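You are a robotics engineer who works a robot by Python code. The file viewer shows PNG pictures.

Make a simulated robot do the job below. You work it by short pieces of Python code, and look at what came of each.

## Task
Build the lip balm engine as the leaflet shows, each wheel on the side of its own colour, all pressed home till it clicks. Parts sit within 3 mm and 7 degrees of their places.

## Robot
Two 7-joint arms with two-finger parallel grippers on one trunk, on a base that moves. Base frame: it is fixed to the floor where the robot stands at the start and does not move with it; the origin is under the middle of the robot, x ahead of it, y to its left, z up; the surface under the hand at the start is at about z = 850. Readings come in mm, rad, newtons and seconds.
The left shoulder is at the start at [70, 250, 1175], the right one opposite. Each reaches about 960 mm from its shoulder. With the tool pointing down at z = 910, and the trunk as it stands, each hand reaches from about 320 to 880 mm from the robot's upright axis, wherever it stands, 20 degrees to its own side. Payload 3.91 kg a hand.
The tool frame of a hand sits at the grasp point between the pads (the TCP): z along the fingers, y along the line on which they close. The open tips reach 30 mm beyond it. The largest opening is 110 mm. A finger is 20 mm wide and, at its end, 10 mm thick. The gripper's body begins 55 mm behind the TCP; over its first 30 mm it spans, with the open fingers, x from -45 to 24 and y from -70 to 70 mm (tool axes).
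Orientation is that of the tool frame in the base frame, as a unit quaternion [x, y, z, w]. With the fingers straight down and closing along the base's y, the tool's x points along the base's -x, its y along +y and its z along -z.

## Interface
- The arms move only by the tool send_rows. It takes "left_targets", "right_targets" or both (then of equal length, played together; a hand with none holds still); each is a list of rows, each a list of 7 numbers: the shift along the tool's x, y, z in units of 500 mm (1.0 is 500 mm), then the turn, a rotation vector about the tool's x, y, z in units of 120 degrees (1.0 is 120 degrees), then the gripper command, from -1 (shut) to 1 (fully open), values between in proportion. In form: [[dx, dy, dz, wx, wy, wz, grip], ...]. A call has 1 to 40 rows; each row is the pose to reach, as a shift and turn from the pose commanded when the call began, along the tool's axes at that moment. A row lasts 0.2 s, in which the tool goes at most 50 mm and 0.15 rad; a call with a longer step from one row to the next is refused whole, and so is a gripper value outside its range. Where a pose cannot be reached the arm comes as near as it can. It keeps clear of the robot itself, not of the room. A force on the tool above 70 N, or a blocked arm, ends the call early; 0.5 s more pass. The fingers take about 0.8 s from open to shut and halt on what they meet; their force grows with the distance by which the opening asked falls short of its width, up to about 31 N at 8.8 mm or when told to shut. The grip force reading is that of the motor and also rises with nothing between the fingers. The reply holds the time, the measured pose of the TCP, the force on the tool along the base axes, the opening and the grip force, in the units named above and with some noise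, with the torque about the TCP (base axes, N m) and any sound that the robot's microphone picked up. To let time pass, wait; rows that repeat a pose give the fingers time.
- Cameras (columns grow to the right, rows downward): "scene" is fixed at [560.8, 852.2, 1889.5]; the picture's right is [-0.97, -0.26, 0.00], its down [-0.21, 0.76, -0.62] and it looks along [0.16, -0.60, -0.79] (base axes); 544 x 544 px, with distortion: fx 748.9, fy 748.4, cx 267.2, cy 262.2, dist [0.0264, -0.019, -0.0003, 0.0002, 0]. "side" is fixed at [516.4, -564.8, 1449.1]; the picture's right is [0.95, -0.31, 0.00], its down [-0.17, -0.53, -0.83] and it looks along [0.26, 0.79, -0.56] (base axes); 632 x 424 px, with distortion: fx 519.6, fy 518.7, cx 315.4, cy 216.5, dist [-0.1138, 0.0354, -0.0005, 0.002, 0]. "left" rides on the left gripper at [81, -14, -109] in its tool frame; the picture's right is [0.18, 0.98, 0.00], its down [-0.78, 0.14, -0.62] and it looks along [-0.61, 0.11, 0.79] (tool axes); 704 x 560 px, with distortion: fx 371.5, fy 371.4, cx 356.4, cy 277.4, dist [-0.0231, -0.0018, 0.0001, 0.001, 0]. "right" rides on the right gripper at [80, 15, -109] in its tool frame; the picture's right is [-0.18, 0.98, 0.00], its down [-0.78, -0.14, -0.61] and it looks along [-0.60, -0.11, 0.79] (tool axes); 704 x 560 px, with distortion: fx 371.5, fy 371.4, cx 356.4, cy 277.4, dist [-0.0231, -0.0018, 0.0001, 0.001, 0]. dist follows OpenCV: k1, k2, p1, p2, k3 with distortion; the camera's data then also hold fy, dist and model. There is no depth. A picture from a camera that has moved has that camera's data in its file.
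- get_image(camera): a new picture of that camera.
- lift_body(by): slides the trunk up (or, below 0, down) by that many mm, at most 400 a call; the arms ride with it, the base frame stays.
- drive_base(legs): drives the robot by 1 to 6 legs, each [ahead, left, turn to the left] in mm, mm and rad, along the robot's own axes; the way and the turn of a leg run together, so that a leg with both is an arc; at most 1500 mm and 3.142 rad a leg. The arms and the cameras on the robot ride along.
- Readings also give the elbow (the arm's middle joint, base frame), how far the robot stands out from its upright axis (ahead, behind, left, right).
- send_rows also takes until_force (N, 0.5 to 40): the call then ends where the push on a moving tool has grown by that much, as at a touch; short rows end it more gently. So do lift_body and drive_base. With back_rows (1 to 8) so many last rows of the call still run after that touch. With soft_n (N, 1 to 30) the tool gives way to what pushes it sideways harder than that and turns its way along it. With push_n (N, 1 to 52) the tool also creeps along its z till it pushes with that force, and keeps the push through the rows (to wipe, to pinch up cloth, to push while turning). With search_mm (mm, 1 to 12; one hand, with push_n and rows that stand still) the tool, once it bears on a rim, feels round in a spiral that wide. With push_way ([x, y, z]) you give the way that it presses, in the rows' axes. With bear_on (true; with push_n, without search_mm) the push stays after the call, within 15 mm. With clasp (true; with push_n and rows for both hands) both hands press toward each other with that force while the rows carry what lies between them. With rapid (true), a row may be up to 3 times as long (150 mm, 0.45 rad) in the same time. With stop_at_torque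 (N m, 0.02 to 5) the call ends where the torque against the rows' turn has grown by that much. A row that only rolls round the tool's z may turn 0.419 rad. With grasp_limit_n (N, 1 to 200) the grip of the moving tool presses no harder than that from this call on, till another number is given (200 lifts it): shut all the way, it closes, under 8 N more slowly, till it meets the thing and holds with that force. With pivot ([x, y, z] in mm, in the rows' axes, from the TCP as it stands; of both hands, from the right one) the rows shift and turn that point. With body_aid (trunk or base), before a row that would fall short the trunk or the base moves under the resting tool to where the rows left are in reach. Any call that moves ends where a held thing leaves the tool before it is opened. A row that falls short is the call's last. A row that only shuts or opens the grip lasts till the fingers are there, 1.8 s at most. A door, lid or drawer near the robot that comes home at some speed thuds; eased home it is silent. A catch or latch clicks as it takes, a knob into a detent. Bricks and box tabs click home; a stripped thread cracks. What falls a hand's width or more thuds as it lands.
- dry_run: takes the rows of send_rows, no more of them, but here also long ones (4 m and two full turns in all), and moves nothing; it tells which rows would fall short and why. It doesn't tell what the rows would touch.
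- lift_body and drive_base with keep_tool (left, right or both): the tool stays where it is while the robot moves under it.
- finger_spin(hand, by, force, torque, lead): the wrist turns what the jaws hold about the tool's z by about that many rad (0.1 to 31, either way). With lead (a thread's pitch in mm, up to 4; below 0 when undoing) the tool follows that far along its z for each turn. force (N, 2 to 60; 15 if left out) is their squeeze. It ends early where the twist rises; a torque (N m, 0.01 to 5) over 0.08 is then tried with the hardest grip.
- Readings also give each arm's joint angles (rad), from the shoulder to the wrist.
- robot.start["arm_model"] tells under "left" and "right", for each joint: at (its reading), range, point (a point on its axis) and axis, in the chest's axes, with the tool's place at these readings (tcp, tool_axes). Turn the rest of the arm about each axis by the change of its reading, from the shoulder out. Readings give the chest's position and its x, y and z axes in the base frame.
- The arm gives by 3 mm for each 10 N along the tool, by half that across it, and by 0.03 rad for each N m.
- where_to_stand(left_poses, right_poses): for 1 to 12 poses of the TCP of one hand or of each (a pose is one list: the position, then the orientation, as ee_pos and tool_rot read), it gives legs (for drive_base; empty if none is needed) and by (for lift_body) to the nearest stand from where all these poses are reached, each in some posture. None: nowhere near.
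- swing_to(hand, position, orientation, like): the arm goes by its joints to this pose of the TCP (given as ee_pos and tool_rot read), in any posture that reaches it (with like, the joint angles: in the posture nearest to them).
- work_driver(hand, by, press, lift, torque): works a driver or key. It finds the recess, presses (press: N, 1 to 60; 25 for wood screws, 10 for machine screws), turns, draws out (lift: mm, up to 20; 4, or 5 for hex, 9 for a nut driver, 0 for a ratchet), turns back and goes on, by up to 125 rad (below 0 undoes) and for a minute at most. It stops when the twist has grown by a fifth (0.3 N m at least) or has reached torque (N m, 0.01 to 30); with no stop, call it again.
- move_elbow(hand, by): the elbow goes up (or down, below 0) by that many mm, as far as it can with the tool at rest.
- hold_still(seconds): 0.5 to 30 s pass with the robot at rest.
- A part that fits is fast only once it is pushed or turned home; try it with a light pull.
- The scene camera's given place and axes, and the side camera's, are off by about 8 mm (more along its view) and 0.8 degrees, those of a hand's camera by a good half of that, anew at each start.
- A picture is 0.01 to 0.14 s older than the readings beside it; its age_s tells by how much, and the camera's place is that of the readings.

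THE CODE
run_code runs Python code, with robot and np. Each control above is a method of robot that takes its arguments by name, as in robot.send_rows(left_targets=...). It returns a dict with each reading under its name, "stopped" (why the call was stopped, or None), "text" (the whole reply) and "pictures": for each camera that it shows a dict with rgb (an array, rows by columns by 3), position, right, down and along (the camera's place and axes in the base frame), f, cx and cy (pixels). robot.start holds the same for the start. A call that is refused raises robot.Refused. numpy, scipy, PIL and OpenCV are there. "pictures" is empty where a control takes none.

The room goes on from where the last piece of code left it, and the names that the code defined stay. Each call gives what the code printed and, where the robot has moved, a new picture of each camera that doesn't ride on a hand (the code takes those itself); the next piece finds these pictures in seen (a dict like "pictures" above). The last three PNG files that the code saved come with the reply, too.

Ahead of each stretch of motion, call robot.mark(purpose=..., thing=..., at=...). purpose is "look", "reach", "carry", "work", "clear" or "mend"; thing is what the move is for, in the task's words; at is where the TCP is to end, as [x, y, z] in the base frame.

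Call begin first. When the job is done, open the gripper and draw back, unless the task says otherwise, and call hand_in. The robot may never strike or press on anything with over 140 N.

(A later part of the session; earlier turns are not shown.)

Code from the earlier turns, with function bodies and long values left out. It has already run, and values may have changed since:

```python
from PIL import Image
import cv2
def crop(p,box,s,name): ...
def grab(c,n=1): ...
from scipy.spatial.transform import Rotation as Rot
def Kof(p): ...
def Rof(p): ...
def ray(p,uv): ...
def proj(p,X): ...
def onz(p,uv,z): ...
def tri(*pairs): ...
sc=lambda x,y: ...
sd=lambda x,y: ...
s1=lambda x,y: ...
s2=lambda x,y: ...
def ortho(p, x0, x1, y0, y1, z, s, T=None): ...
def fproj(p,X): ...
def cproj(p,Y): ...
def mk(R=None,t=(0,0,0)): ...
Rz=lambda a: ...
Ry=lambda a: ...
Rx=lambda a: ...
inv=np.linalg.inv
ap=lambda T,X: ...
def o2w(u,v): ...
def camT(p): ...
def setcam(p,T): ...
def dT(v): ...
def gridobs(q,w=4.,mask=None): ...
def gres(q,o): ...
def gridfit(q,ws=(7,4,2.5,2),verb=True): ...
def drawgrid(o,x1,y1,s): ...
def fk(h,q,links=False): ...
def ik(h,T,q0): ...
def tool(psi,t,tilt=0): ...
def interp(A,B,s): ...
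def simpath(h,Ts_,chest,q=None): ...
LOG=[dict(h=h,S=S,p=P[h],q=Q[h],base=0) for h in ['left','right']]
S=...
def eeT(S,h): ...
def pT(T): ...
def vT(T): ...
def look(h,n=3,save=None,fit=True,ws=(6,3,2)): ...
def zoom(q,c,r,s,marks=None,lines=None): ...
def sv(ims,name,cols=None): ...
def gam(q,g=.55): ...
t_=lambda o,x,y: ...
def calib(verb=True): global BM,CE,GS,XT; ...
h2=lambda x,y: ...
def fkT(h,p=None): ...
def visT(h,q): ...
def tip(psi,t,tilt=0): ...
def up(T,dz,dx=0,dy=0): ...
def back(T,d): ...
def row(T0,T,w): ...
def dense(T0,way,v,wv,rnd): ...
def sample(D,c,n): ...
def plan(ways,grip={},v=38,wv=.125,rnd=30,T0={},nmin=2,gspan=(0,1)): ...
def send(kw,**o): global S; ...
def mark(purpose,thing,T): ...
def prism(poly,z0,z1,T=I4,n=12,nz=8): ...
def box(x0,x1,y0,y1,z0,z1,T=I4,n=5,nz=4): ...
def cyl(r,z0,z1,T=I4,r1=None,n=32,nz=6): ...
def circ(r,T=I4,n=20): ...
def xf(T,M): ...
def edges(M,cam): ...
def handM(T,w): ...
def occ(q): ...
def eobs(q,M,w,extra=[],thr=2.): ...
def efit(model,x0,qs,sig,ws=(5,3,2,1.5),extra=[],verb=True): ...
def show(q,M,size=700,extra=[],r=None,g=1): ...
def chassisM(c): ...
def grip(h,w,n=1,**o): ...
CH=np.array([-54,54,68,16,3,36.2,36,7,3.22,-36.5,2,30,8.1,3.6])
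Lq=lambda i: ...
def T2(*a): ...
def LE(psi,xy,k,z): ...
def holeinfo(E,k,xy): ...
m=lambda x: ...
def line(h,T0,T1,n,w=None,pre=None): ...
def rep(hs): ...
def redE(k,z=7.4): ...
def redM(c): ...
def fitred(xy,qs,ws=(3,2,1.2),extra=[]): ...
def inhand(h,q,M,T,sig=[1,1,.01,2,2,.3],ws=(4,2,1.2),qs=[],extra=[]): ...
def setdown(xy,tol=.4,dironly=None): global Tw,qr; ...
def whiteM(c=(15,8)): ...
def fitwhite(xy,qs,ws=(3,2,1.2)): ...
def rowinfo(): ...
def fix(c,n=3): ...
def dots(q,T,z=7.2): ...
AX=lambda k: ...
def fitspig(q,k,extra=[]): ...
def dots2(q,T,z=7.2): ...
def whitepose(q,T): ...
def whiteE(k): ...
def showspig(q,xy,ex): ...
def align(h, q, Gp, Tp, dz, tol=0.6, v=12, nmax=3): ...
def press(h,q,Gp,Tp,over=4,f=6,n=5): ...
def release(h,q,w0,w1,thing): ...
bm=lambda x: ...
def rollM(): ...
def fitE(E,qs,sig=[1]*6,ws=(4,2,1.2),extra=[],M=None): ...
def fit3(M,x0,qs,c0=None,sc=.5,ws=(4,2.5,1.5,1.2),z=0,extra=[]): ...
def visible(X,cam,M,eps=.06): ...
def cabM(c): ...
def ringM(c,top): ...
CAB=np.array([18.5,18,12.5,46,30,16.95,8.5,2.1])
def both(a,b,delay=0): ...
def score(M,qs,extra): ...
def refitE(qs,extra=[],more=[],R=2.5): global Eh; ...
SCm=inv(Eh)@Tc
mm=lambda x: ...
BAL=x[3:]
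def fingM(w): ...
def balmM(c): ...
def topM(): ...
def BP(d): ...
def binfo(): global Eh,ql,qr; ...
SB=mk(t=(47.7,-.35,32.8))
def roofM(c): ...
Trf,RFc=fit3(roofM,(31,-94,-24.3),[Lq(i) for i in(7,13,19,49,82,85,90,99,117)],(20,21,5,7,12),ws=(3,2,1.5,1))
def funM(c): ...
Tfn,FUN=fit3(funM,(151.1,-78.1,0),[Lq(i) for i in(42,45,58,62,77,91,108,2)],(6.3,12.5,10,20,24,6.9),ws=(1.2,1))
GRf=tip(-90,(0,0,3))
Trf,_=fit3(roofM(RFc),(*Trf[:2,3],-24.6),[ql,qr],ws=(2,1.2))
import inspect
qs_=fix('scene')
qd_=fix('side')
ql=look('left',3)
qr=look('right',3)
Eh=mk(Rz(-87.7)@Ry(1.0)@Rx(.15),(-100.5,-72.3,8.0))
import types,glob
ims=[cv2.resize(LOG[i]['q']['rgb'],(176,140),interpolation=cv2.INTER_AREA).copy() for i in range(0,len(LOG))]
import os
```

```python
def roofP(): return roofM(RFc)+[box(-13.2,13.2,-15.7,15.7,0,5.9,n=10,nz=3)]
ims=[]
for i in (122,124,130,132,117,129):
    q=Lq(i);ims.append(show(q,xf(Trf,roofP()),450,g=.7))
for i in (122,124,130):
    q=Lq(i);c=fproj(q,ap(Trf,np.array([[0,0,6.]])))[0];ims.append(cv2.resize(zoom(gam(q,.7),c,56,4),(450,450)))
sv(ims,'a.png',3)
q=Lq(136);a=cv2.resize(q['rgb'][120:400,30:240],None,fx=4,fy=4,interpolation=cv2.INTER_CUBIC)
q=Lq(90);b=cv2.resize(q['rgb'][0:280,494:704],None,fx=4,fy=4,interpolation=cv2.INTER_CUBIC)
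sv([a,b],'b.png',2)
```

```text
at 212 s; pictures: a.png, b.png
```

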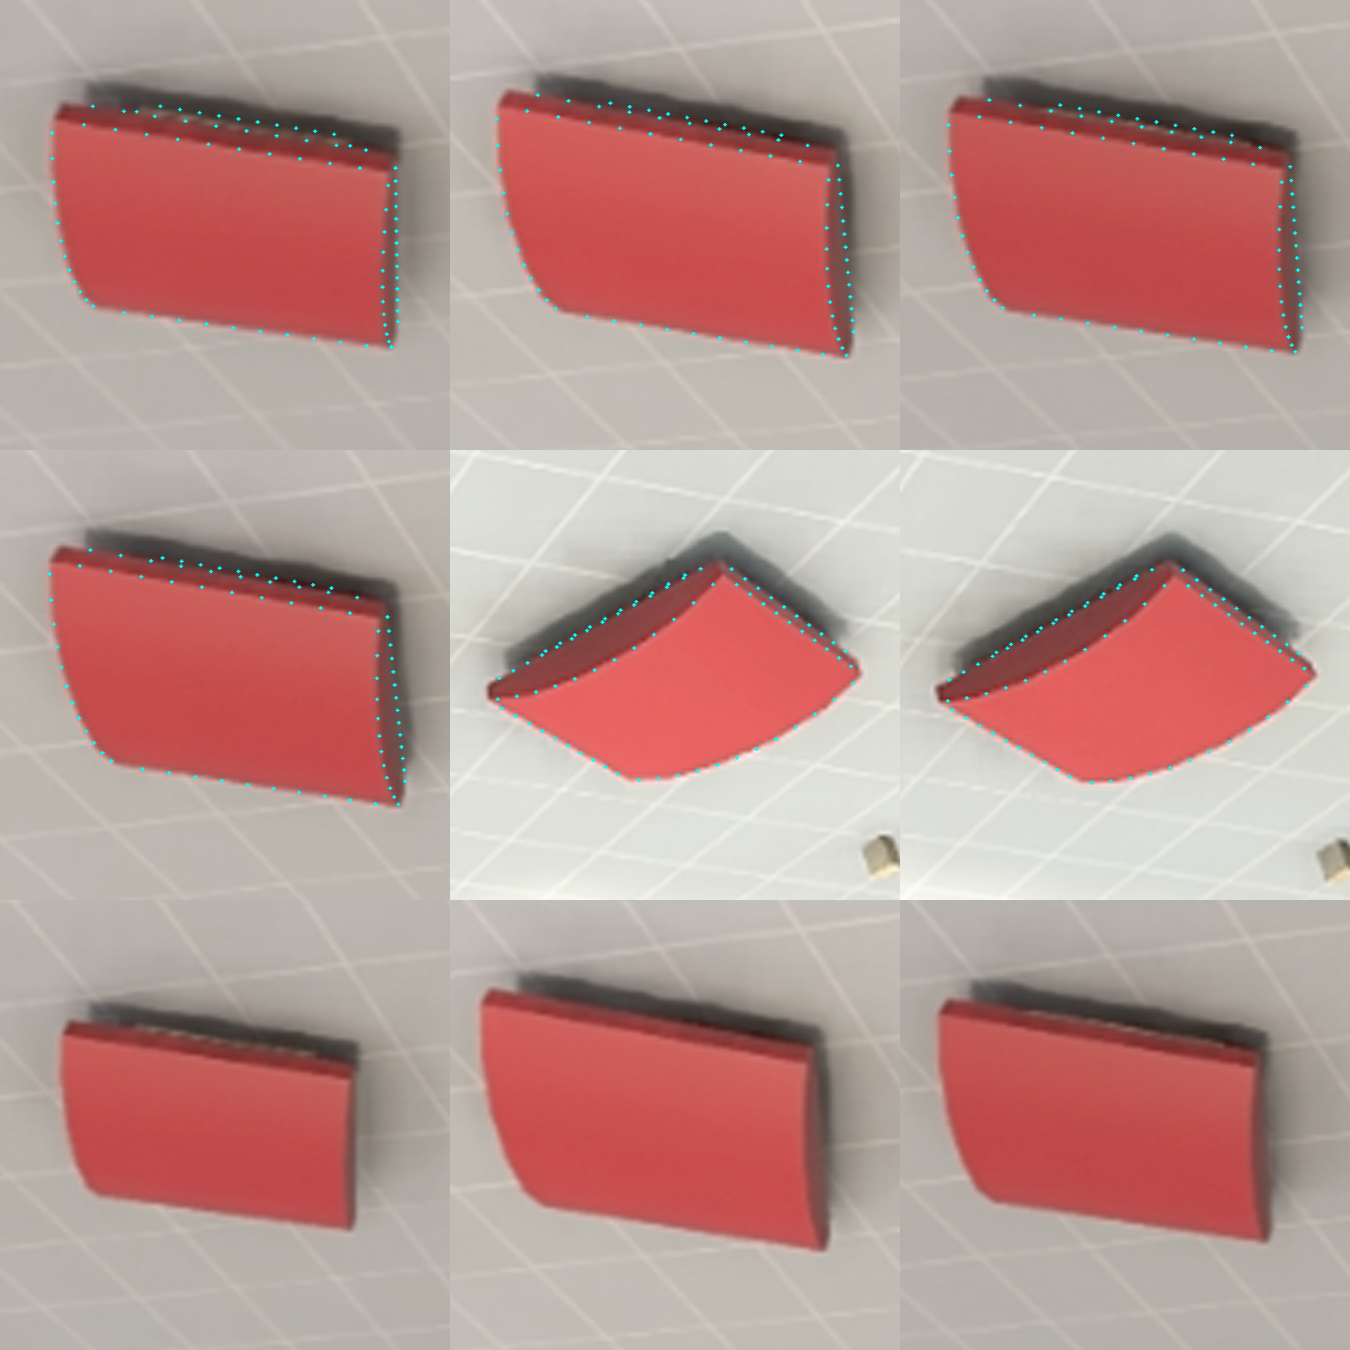

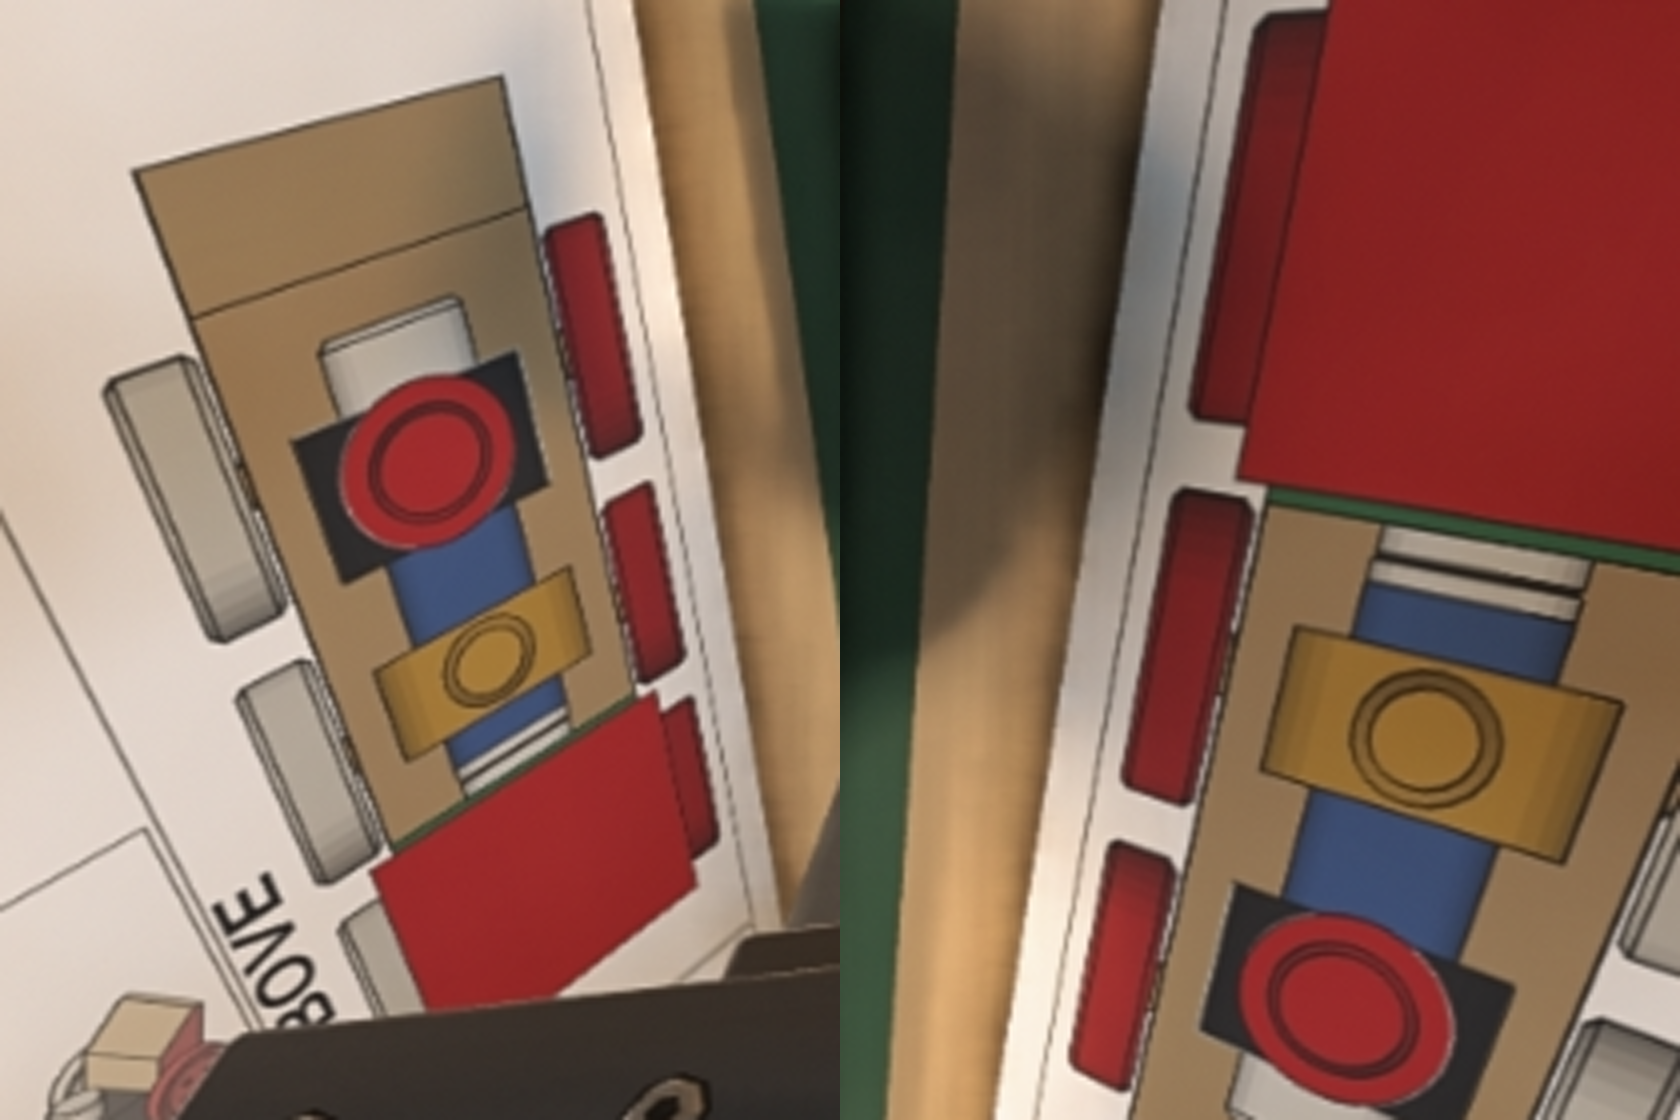

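```python
Tg=Trf@GRf;T0=visT('left',ql);print(pT(inv(Trf)@T0@inv(GRf)))
mark('reach','roof',Tg)
send(plan({'left':[Tg]},v=20,T0={'left':T0}))
ql=look('left',3);e=pT(inv(Trf)@visT('left',ql)@inv(GRf));print('grasp err',e)
if np.hypot(*e[:2])<2.5 and abs(e[2])<2:
    grip('left',0)
    ql=look('left',3)
    Tr=inhand('left',ql,roofM(RFc),Trf,sig=[1,1,2,2,2,.5])
    GRm=inv(Tr)@visT('left',ql)
    sv([show(ql,xf(Tr,roofM(RFc)),700,g=.7),cv2.resize(ql['rgb'],(880,700))],'a.png',2) if False else None
    Image.fromarray(np.hstack([show(ql,xf(Tr,roofM(RFc)),700,g=.7),cv2.resize(ql['rgb'],(880,700))])).save('a.png')
```

```text
[ 0.27  1.38 41.44  0.11 -0.23  0.18]
t 212.8
  left tip [ 29.49 -96.88   2.23] F [-0.34  0.11  0.1 ] M [-0.02  0.03  0.  ] w 53.8 gf 0.2 q [ 1.38  0.05 -1.52  1.29  1.37 -1.55 -0.76]
grid n 157 in 141 med 0.04 moved [0.05 0.11 0.08] [ 0.35 -1.26 -1.85]
left LOG 137 cam in ee [  80.59  -14.38 -110.07  -37.96   -0.05   79.8 ]
grasp err [-0.08 -1.07 -0.14 -0.09  0.17 -0.21]
t 213.9 | left_mean force: [-0.18, -0.06, -0.11] | right_mean force: [0.14, 0.06, 0.2]
  left tip [ 29.06 -95.52   2.47] F [-0.29 -0.08  0.7 ] M [ 0.01  0.01 -0.01] w 38.8 gf 31.2 q [ 1.38  0.05 -1.52  1.29  1.37 -1.56 -0.77]
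grid n 157 in 137 med 0.04 moved [0.04 0.02 0.09] [ 1.22 -0.98 -1.61]
left LOG 138 cam in ee [  80.49  -14.8  -108.95  -38.01   -0.13   79.76]
fit [-0.18  0.09  0.09 -0.19  0.09  0.63] n [35] med 0.11
part [ 31.1  -93.79   0.63  -0.18   0.09 -24.46] in hand [  0.37   0.18  32.46 179.84   0.27  89.68]
at 214 s; pictures: scene, side, a.png
```

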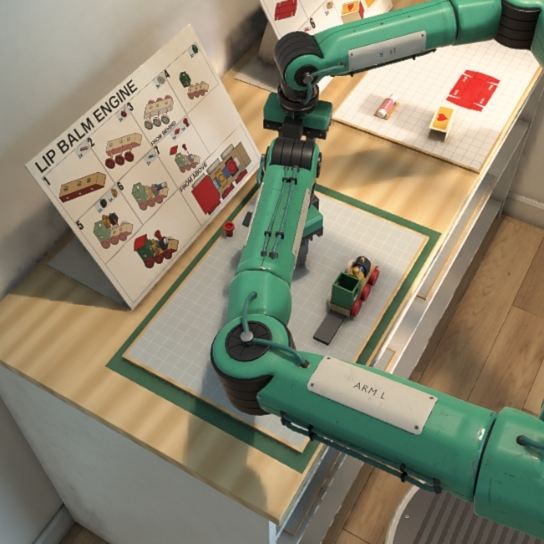

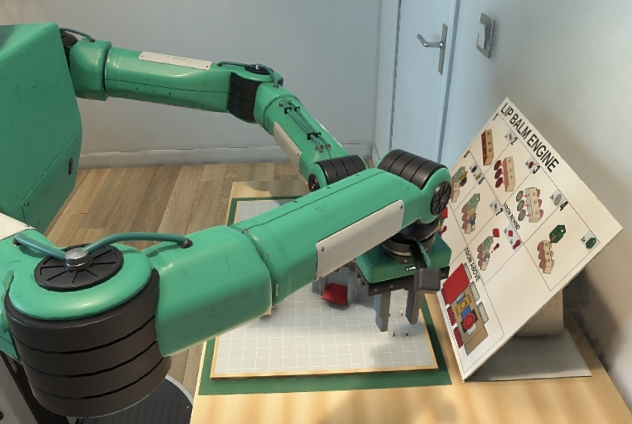

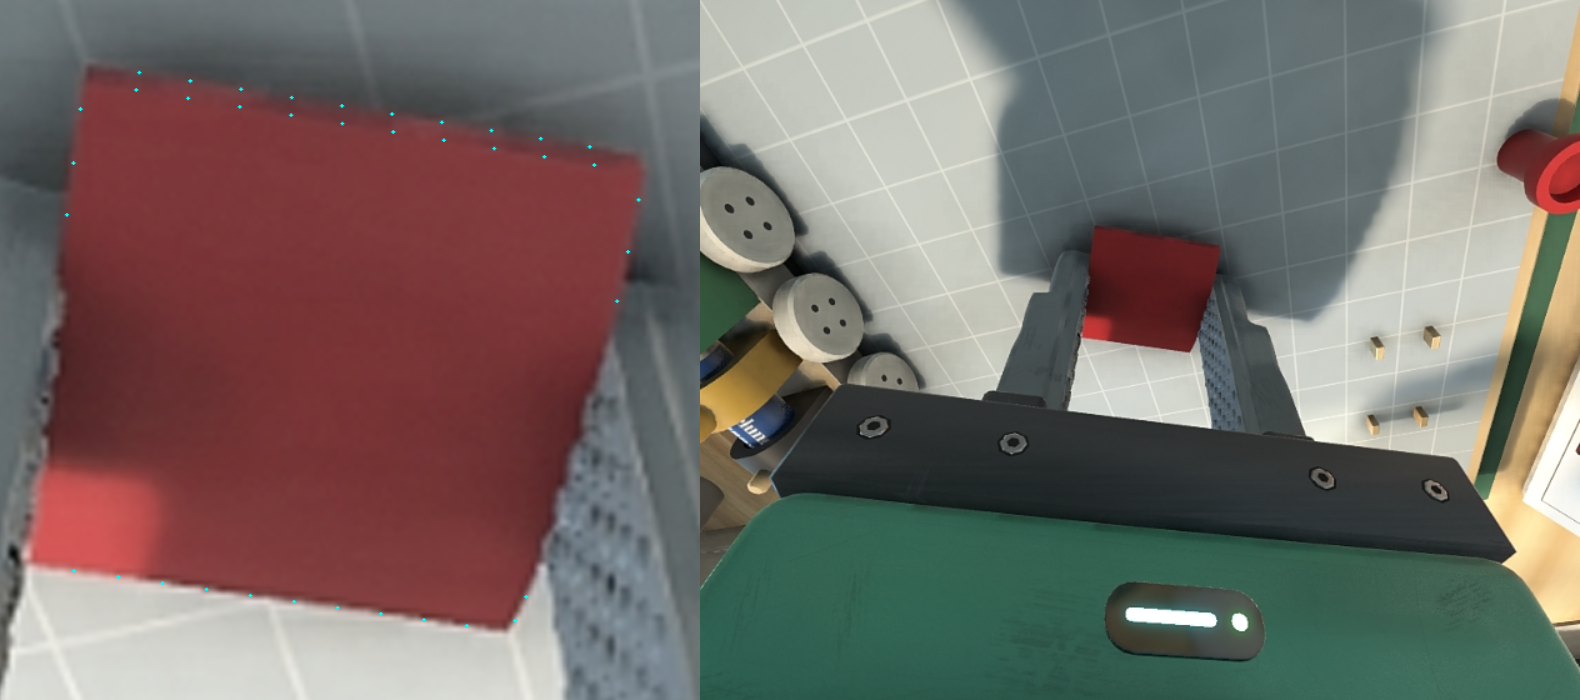

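```python
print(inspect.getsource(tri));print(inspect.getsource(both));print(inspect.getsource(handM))
def tri2(a,b):
    A=np.zeros((3,3));B=np.zeros(3)
    for q,uv in (a,b):
        d=np.array(ray(q,np.array([uv],float))).reshape(3);d/=np.linalg.norm(d);P=np.eye(3)-np.outer(d,d);A+=P;B+=P@np.array(q['position'])
    return np.linalg.solve(A,B)
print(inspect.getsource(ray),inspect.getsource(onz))
tl=tri2((qd_,(1013/2,195/2)),(qs_,(52/2,328/2)));tr=tri2((qd_,(1246/2,457/2)),(qs_,(381/2,48/2)))
print(tl,tr)
def on0(q,uv):
    d=np.array(ray(q,np.array([uv],float))).reshape(3);p=np.array(q['position']);return p+d*(-4-p[2])/d[2]
print(on0(qd_,(926/2,763/2)),on0(qs_,(131,308.5)))
```

```text
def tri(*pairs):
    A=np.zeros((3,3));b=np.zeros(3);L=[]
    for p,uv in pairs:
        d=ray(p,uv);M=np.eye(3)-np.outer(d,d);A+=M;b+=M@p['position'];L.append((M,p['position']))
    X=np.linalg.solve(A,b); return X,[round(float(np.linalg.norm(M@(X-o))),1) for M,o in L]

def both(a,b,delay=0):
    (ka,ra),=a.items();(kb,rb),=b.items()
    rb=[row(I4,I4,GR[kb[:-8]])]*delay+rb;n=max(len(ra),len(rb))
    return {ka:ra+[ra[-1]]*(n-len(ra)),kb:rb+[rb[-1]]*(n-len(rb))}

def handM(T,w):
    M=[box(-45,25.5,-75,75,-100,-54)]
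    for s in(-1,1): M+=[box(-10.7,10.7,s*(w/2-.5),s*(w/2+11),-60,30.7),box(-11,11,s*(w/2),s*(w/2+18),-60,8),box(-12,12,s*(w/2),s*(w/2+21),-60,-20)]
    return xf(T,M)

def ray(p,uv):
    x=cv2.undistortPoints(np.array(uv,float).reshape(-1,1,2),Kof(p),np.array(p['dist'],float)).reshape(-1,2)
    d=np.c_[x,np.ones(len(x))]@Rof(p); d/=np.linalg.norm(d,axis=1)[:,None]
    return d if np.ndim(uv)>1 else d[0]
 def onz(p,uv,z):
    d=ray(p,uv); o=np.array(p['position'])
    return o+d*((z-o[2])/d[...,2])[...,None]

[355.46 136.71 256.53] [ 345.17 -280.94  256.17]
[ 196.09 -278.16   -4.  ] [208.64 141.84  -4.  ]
at 214 s; pictures: none, as the robot has not moved
```

```python
SR=SCm@mk(t=(-3,0,40))
T0=visT('left',ql);Tg=up(Eh@SR,30)@GRm
GFn=tip(-255,(0,0,13));Tfn0=mk(t=(Tfn[0,3],Tfn[1,3],0))
T0r=visT('right',qr)
a=plan({'left':[up(T0,92),Tg]},v=34,T0={'left':T0},rnd=45)
b=plan({'right':[up(Tfn0@GFn,38)]},v=30,T0={'right':T0r})
kw=both(a,b,delay=max(5,len(a['left_targets'])-len(b['right_targets'])))
print(len(a['left_targets']),len(b['right_targets']),len(kw['left_targets']))
d=robot.dry_run(**kw);print(d['text'][:600])
```

```text
13 8 13
every row is in reach
at 214 s; pictures: scene, side
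```

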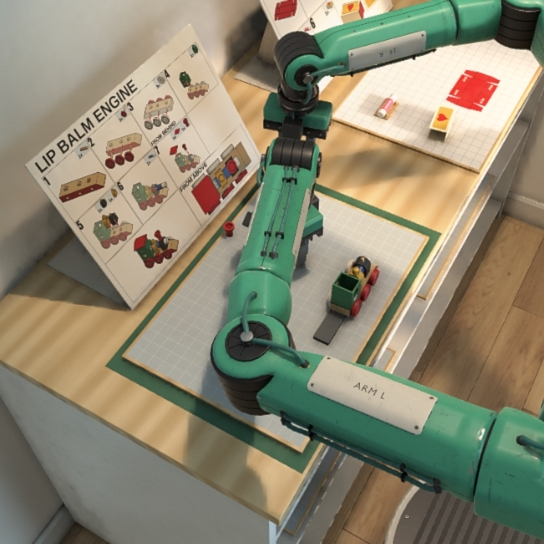

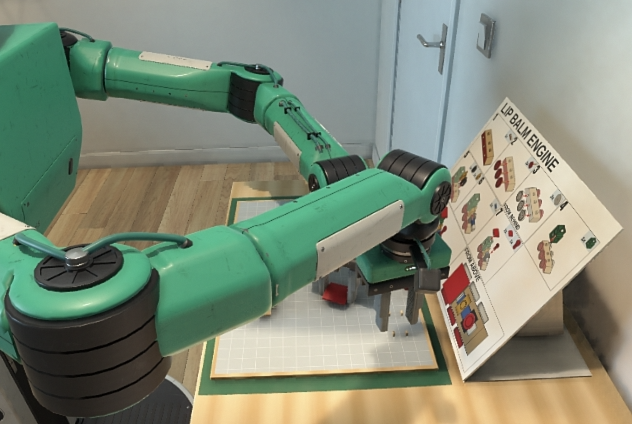

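```python
def rowT(T0,r): return T0@mk(Rot.from_rotvec(np.array(r[3:6])*np.radians(120)).as_matrix(),np.array(r[:3])*500)
hp=np.array([[x,y,z] for x in(-45,0,30) for y in(-90,-45,0,45,90) for z in(-55,-100,-150)]+[[x,y,z] for x in(60,85,110) for y in(-40,0,40) for z in(-95,-150)],float)
D=[np.linalg.norm(ap(rowT(T0,l),hp)[:,None]-ap(rowT(T0r,r),hp)[None],axis=2).min() for l,r in zip(kw['left_targets'],kw['right_targets'])];print(np.round(D))
print([np.round((rowT(T0,l)@inv(GRm))[:3,3]).tolist() for l in kw['left_targets']])
if min(D[2:])>30:
    mark('carry','roof',Tg);send(kw)
    ql=look('left',3);qr=look('right',3)
    Tr=inhand('left',ql,roofM(RFc),visT('left',ql)@inv(GRm),sig=[1,1,1,1,1,.3])
    qd_=fix('side');qs_=fix('scene')
    sv([ql['rgb'],qr['rgb']],'b.png',2)
    sv([show(ql,xf(Eh,rollM()+topM())+xf(Tr,roofM(RFc)),700,g=.7),show(qr,xf(Tfn0,funM(FUN)),700,g=.7)],'a.png',2)
```

```text
[22. 22. 18. 34. 35. 39. 38. 33. 30. 47. 26. 38. 50.]
[[31.0, -94.0, 14.0], [31.0, -94.0, 40.0], [27.0, -92.0, 73.0], [13.0, -86.0, 88.0], [-1.0, -80.0, 93.0], [-16.0, -73.0, 93.0], [-30.0, -67.0, 94.0], [-44.0, -61.0, 94.0], [-59.0, -55.0, 94.0], [-73.0, -48.0, 94.0], [-87.0, -42.0, 95.0], [-97.0, -38.0, 95.0], [-101.0, -36.0, 95.0]]
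at 214 s; pictures: none, as the robot has not moved
```

```python
a=plan({'left':[up(T0,20),mk(interp(T0,Tg,.45)[:3,:3],T0[:3,3]+[-42,22,94]),Tg]},v=34,T0={'left':T0},rnd=30)
for dl in (7,8,9):
    kw=both(a,b,delay=dl)
    D=[np.linalg.norm(ap(rowT(T0,l),hp)[:,None]-ap(rowT(T0r,r),hp)[None],axis=2).min() for l,r in zip(kw['left_targets'],kw['right_targets'])];print(np.round(D))
    if min(D[3:])>40: break
P=[np.round((rowT(T0,l)@inv(GRm))[:3,3]).tolist() for l in kw['left_targets']];print(P)
if min(D[3:])>40 and all(p[2]>85 for p in P if p[0]<-30):
    mark('carry','roof',Tg);send(kw)
    ql=look('left',3);qr=look('right',3)
    Tr=inhand('left',ql,roofM(RFc),visT('left',ql)@inv(GRm),sig=[1,1,1,1,1,.3])
    qd_=fix('side');qs_=fix('scene')
    sv([ql['rgb'],qr['rgb']],'b.png',2)
    sv([show(ql,xf(Eh,rollM()+topM())+xf(Tr,roofM(RFc)),700,g=.7),show(qr,xf(Tfn0,funM(FUN)),700,g=.7)],'a.png',2)
```

```text
[22. 19. 37. 29. 40. 47. 63. 70. 64. 72. 63. 45. 39. 45. 50.]
[22. 19. 37. 29. 40. 47. 63. 77. 78. 81. 87. 63. 45. 39. 45. 50.]
[22. 19. 37. 29. 40. 47. 63. 77. 87. 91. 95. 86. 63. 45. 39. 45. 50.]
[[31.0, -94.0, 13.0], [24.0, -90.0, 33.0], [14.0, -85.0, 50.0], [5.0, -80.0, 67.0], [-6.0, -75.0, 82.0], [-19.0, -69.0, 91.0], [-34.0, -63.0, 95.0], [-51.0, -56.0, 95.0], [-68.0, -49.0, 95.0], [-85.0, -43.0, 95.0], [-96.0, -38.0, 95.0], [-101.0, -36.0, 95.0], [-101.0, -36.0, 95.0], [-101.0, -36.0, 95.0], [-101.0, -36.0, 95.0], [-101.0, -36.0, 95.0], [-101.0, -36.0, 95.0]]
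at 214 s; pictures: none, as the robot has not moved
```

```python
kw=both(a,b,delay=6)
mark('carry','roof',Tg);send(kw)
ql=look('left',3);qr=look('right',3)
Tr=inhand('left',ql,roofM(RFc),visT('left',ql)@inv(GRm),sig=[1,1,1,1,1,.3])
qd_=fix('side');qs_=fix('scene')
sv([ql['rgb'],qr['rgb']],'b.png',2)
sv([show(ql,xf(Eh,rollM()+topM())+xf(Tr,roofM(RFc)),700,g=.7),show(qr,xf(Tfn0,funM(FUN)),700,g=.7)],'a.png',2)
```

```text
t 217.8
  left tip [-105.37  -36.7    96.2 ] F [-0.47 -0.55  0.  ] M [ 0.02  0.01 -0.03] w 38.8 gf 30.8 q [ 1.5   0.25 -1.48  1.86  1.51 -1.68 -1.52]
  right tip [150.96 -76.38  49.96] F [ 0.05 -0.19  0.1 ] M [0.02 0.01 0.  ] w 33.7 gf 0.1 q [ 1.59  0.26 -1.72  1.1  -1.49  1.45  2.14]
grid n 200 in 192 med 0.032 moved [ 0.01 -0.01  0.01] [ 1.   -2.84 -1.87]
left LOG 139 cam in ee [  78.47  -13.23 -108.82  -38.01    0.07   79.78]
grid n 182 in 182 med 0.037 moved [ 0.06  0.02 -0.18] [ 0.8  -1.38 -0.38]
right LOG 140 cam in ee [  79.89   13.85 -109.89  -37.93    0.07  100.36]
fit [-0.12  0.02  0.03 -0.04  0.04  0.13] n [38] med 0.1
part [-101.4   -37.11   93.64    0.26    0.73  -89.24] in hand [  0.41   0.14  32.33 179.72   0.25  89.64]
at 218 s; pictures: scene, side, b.png, a.png
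```

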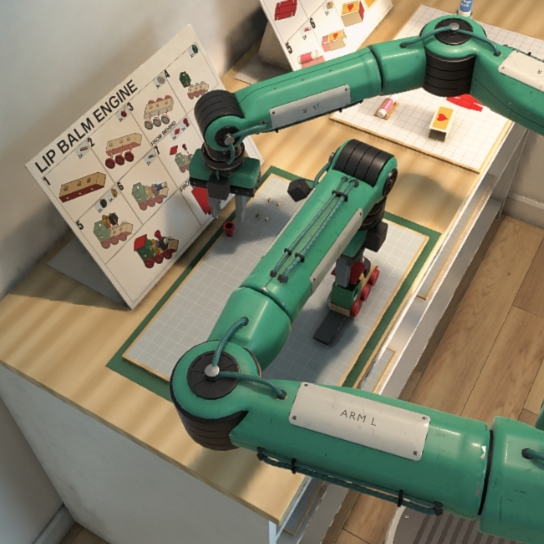

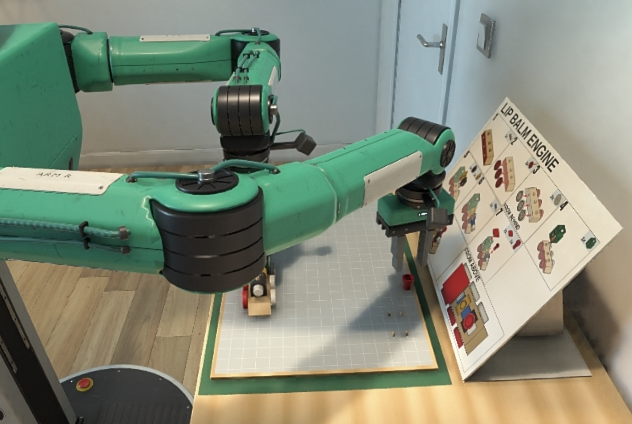

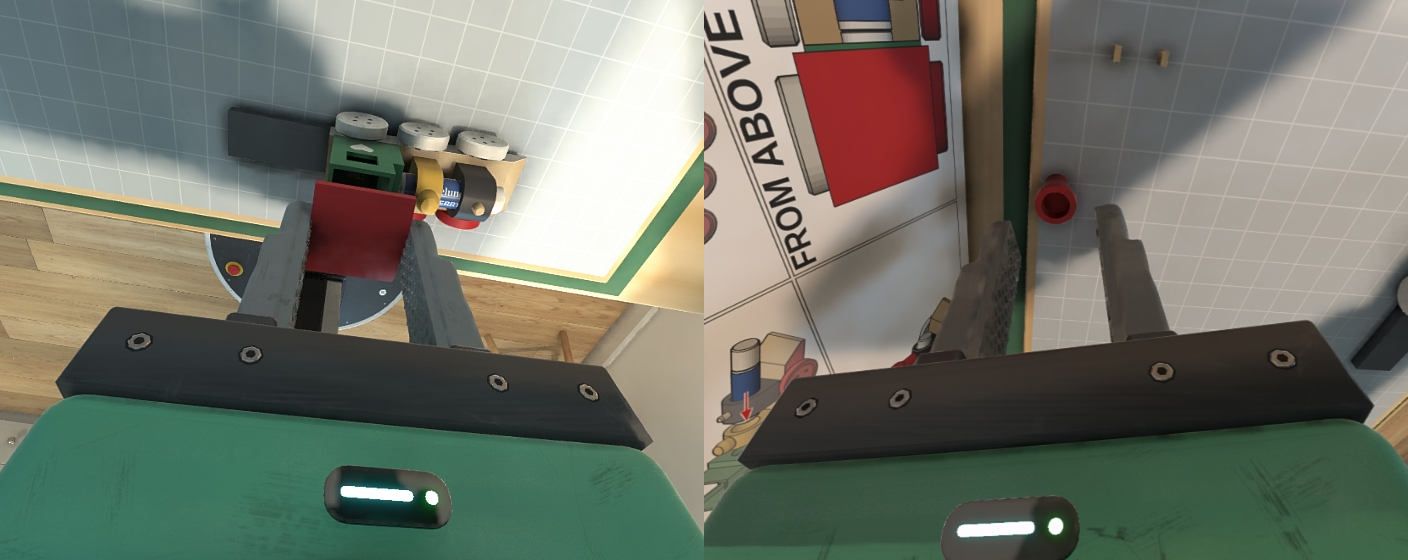

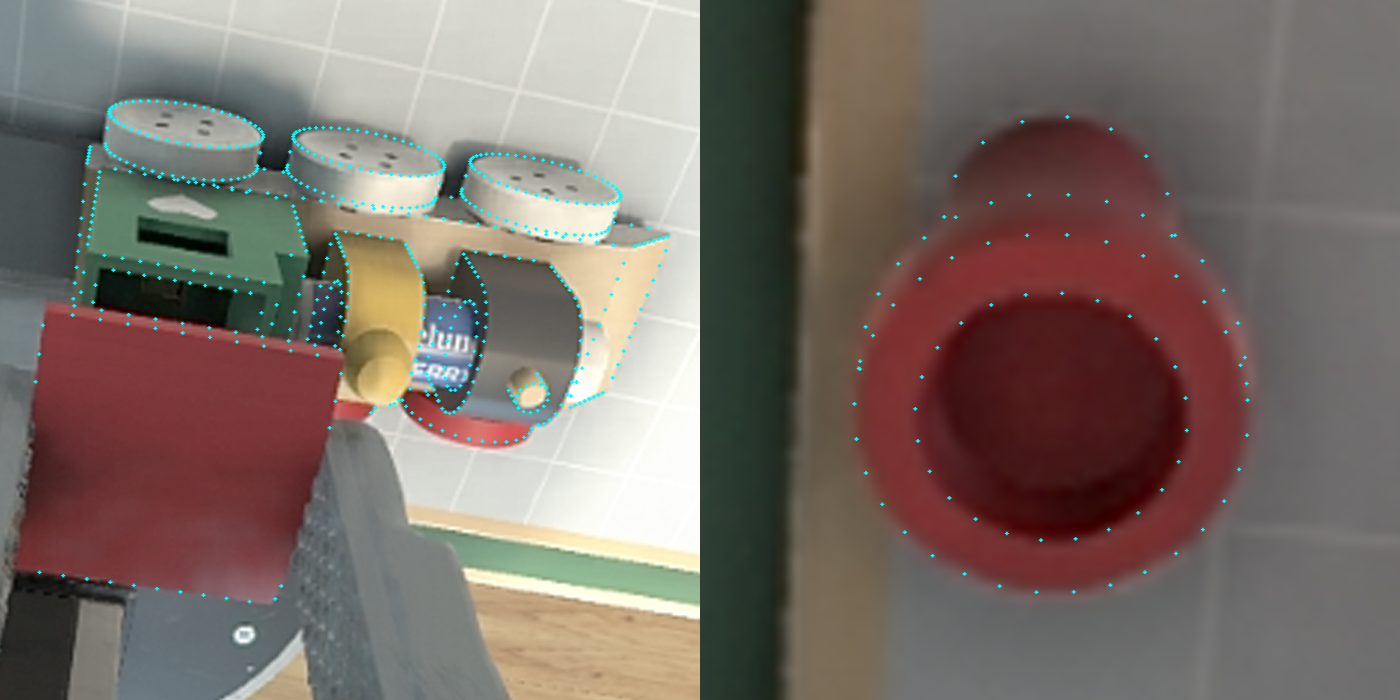

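```python
GRm=inv(Tr)@visT('left',ql)
ex=xf(Eh@SB,balmM(BAL))+xf(Tr,roofM(RFc))
Eh=fitE(Eh,[ql,Lq(135),Lq(138)],sig=[.3,.3,.7,1,1,.1],M=chassisM(CH)[:1]+topM(),extra=ex+xf(Eh,rollM()[4:]),ws=(2,1.3,1))
Tc=fitE(Eh@SCm,[ql,Lq(135)],sig=[.3,.3,1,1,1,.2],M=cabM(CAB),extra=ex+xf(Eh,rollM()[4:]+topM()[4:]),ws=(2,1.3,1))
print('cab on E',pT(inv(Eh)@Tc))
Tp=interp(Eh@SCm,Tc,.6)@mk(t=(-3,0,40));print(pT(Tp))
mark('carry','roof',up(Tp,8.5)@GRm)
ql,ok=align('left',ql,GRm,Tp,9,tol=.7,nmax=2);print(ok)
Image.fromarray(show(ql,xf(Eh,rollM()+topM())+xf(visT('left',ql)@inv(GRm),roofM(RFc)),900,g=.7)).save('a.png')
```

```text
fit [-0.09  0.11 -0.06 -0.06  0.06  0.16] n [267, 172, 31] med 0.18
E [-99.9  -71.47   8.19  -0.06   1.22 -87.71]
fit [ 0.14  0.21  0.03 -0.05  0.07 -0.16] n [66, 45] med 0.09
E [-101.1   -38.35   25.      0.16    1.22  -89.4 ]
cab on E [-33.49   0.11  16.1    0.25  -0.    -1.69]
[-101.22  -36.17   65.12    0.1     1.14  -89.41]
t 219.1
  left tip [-104.25  -35.19   76.68] F [-0.03 -0.63 -1.4 ] M [ 0.01 -0.02  0.01] w 38.8 gf 31.4 q [ 1.47  0.25 -1.5   1.86  1.48 -1.66 -1.53]
grid n 188 in 181 med 0.038 moved [-0.03  0.02  0.12] [ 1.59 -1.63 -1.23]
left LOG 141 cam in ee [  80.76  -15.65 -109.49  -38.1     0.03   79.71]
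part - seat [ 0.22 -0.33  9.24 -0.15  0.06  0.16]
True
at 219 s; pictures: scene, side, a.png
```

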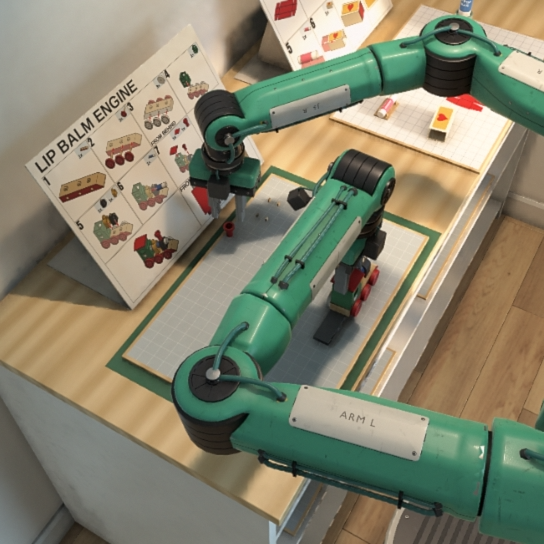

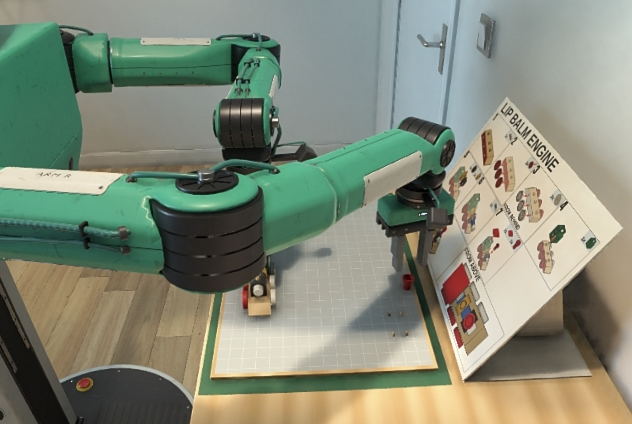

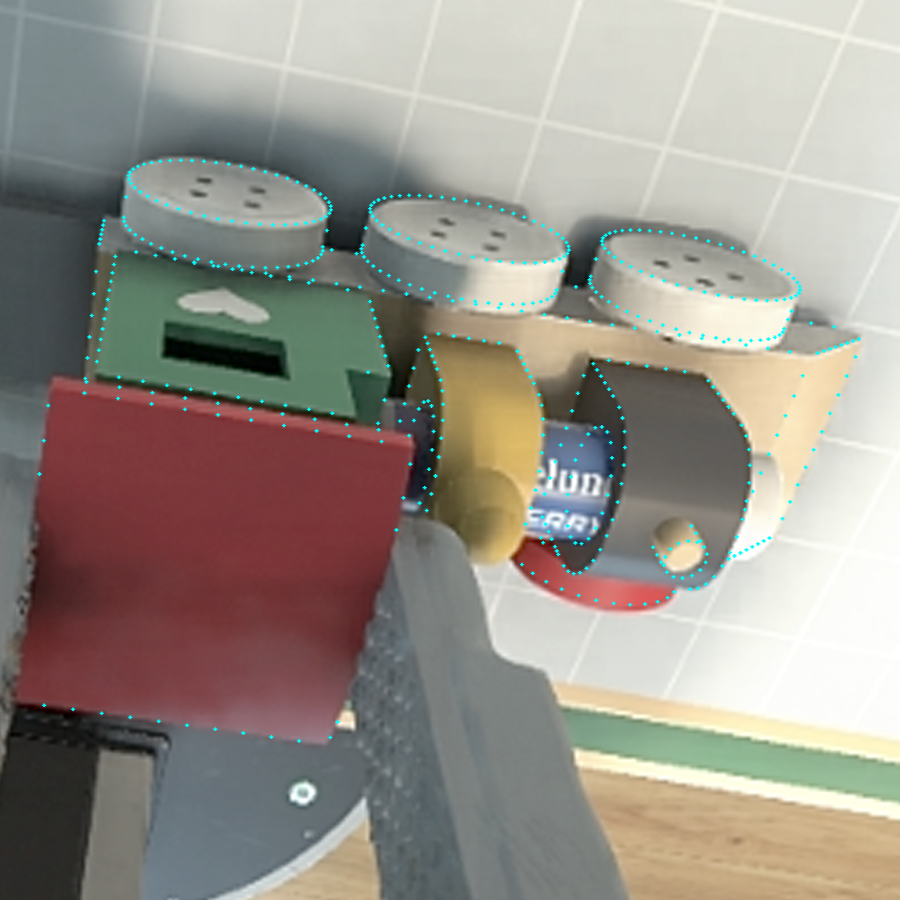

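```python
mark('work','roof',Tp@GRm)
ql=press('left',ql,GRm,Tp,over=5.5,f=9,n=6)
Tr=inhand('left',ql,roofM(RFc),visT('left',ql)@inv(GRm),sig=[1,1,1,1,1,1])
print('roof - seat',pT(inv(Tp)@Tr))
Image.fromarray(show(ql,xf(Eh,rollM()+topM())+xf(Tr,roofM(RFc)),900,g=.7)).save('a.png')
```

```text
t 221.2 | heard: snap | stopped in row 7 (left hand): the force on the tool changed by as much as was asked; the commanded pose now lies on the row's line, as far along as the tool got
  left tip [-104.19  -35.11   67.08] F [ 0.15 -1.31  2.5 ] M [-0.04 -0.11  0.04] w 38.8 gf 31.4 q [ 1.46  0.25 -1.51  1.86  1.46 -1.65 -1.53]
grid n 189 in 181 med 0.035 moved [-0.11 -0.09  0.08] [ 1.27 -2.47 -1.88]
left LOG 142 cam in ee [  79.61  -14.81 -109.62  -37.97    0.13   79.65]
part - seat [-0.48  0.44 -0.22 -0.08 -0.02  0.19]
fit [-0.72  0.67 -0.4  -0.28  0.24  1.11] n [36] med 0.15
part [-100.56  -35.42   66.03   -0.7     1.78  -89.62] in hand [  0.66  -0.15  31.22 179.    -0.42  90.05]
roof - seat [-0.76  0.68  0.89 -0.8   0.65 -0.22]
at 221 s; pictures: scene, side, a.png
```

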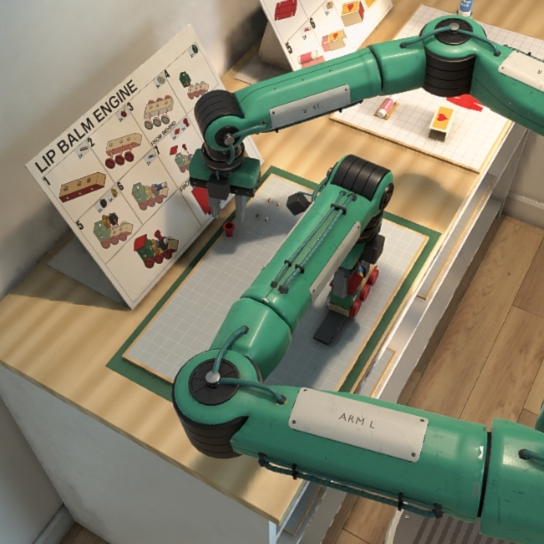

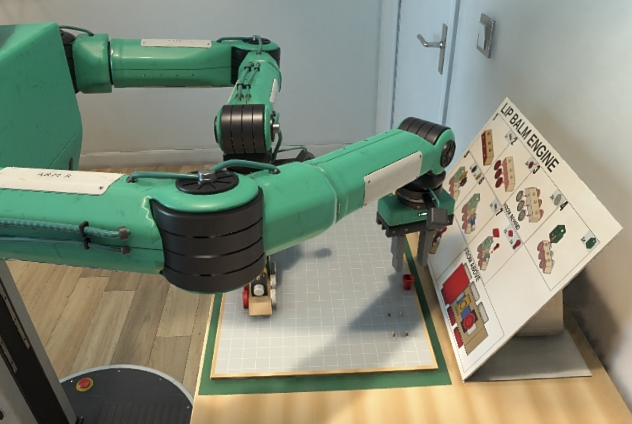

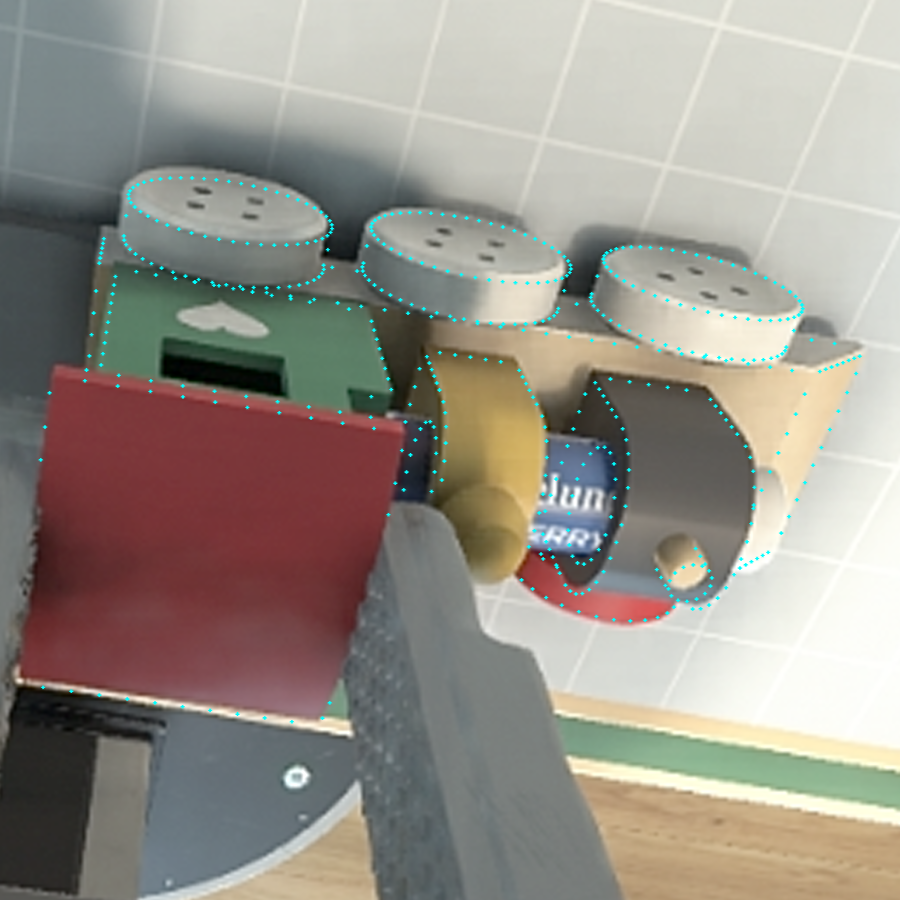

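```python
qr=look('right',3)
Tf_=fitE(Tfn0,[qr,Lq(135)],sig=[.01,.01,.01,2,2,.01],M=funM(FUN),ws=(2,1.3,1));Tfn0=mk(t=(Tf_[0,3],Tf_[1,3],0))
T0=release('left',ql,40,50,'roof');T0=up(T0,.5)
Tpark=tip(-179,(-70,105,112));mark('clear','roof',Tpark)
a=plan({'left':[up(T0,38),Tpark]},v=34,T0={'left':T0},rnd=18)
T0r=visT('right',qr);Tg=Tfn0@GFn
b=plan({'right':[Tg]},v=16,T0={'right':T0r})
kw=both(a,b,delay=max(0,len(a['left_targets'])-len(b['right_targets'])))
if S['stopped'] is None: send(kw)
ql=look('left',3);qr=look('right',3)
e=pT(inv(Tfn0)@visT('right',qr)@inv(GFn));print('grasp err',e)
sv([ql['rgb'],qr['rgb']],'b.png',2)
```

```text
grid n 180 in 180 med 0.033 moved [ 0.06  0.02 -0.17] [ 0.74 -1.48 -0.28]
right LOG 143 cam in ee [  79.89   13.75 -109.99  -37.93    0.09  100.37]
fit [-0.    0.    0.    0.02 -0.    0.  ] n [75, 99] med 0.13
E [151.14 -78.07   0.    -0.     0.     0.  ]
t 222.5
  left tip [-103.35  -34.88   67.5 ] F [0.62 0.38 0.  ] M [-0.01 -0.01 -0.04] w 49.9 gf 0.0 q [ 1.46  0.25 -1.51  1.86  1.46 -1.65 -1.54]
t 224.4
  left tip [-72.61 105.66 111.1 ] F [ 1.42 -0.65  0.4 ] M [-0.01  0.02  0.  ] w 49.9 gf 0.1 q [ 1.5   0.61 -1.43  1.99  1.55 -1.69 -1.76]
  right tip [152.18 -76.58  14.13] F [ 0.28 -0.65 -0.7 ] M [ 0.01 -0.02  0.  ] w 33.7 gf 0.0 q [ 1.54  0.26 -1.74  1.08 -1.51  1.4   2.13]
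grid n 253 in 246 med 0.037 moved [ 0.   -0.03  0.  ] [ 0.29 -1.79 -2.03]
left LOG 144 cam in ee [  80.    -13.58 -109.14  -38.04    0.06   79.74]
grid n 128 in 126 med 0.035 moved [ 0.1   0.13 -0.07] [ 0.87 -1.27 -0.12]
right LOG 145 cam in ee [  80.9    14.44 -109.66  -38.07   -0.04  100.36]
grasp err [-0.07  0.09  0.31 -0.01  0.1   0.  ]
at 224 s; pictures: scene, side, b.png
```

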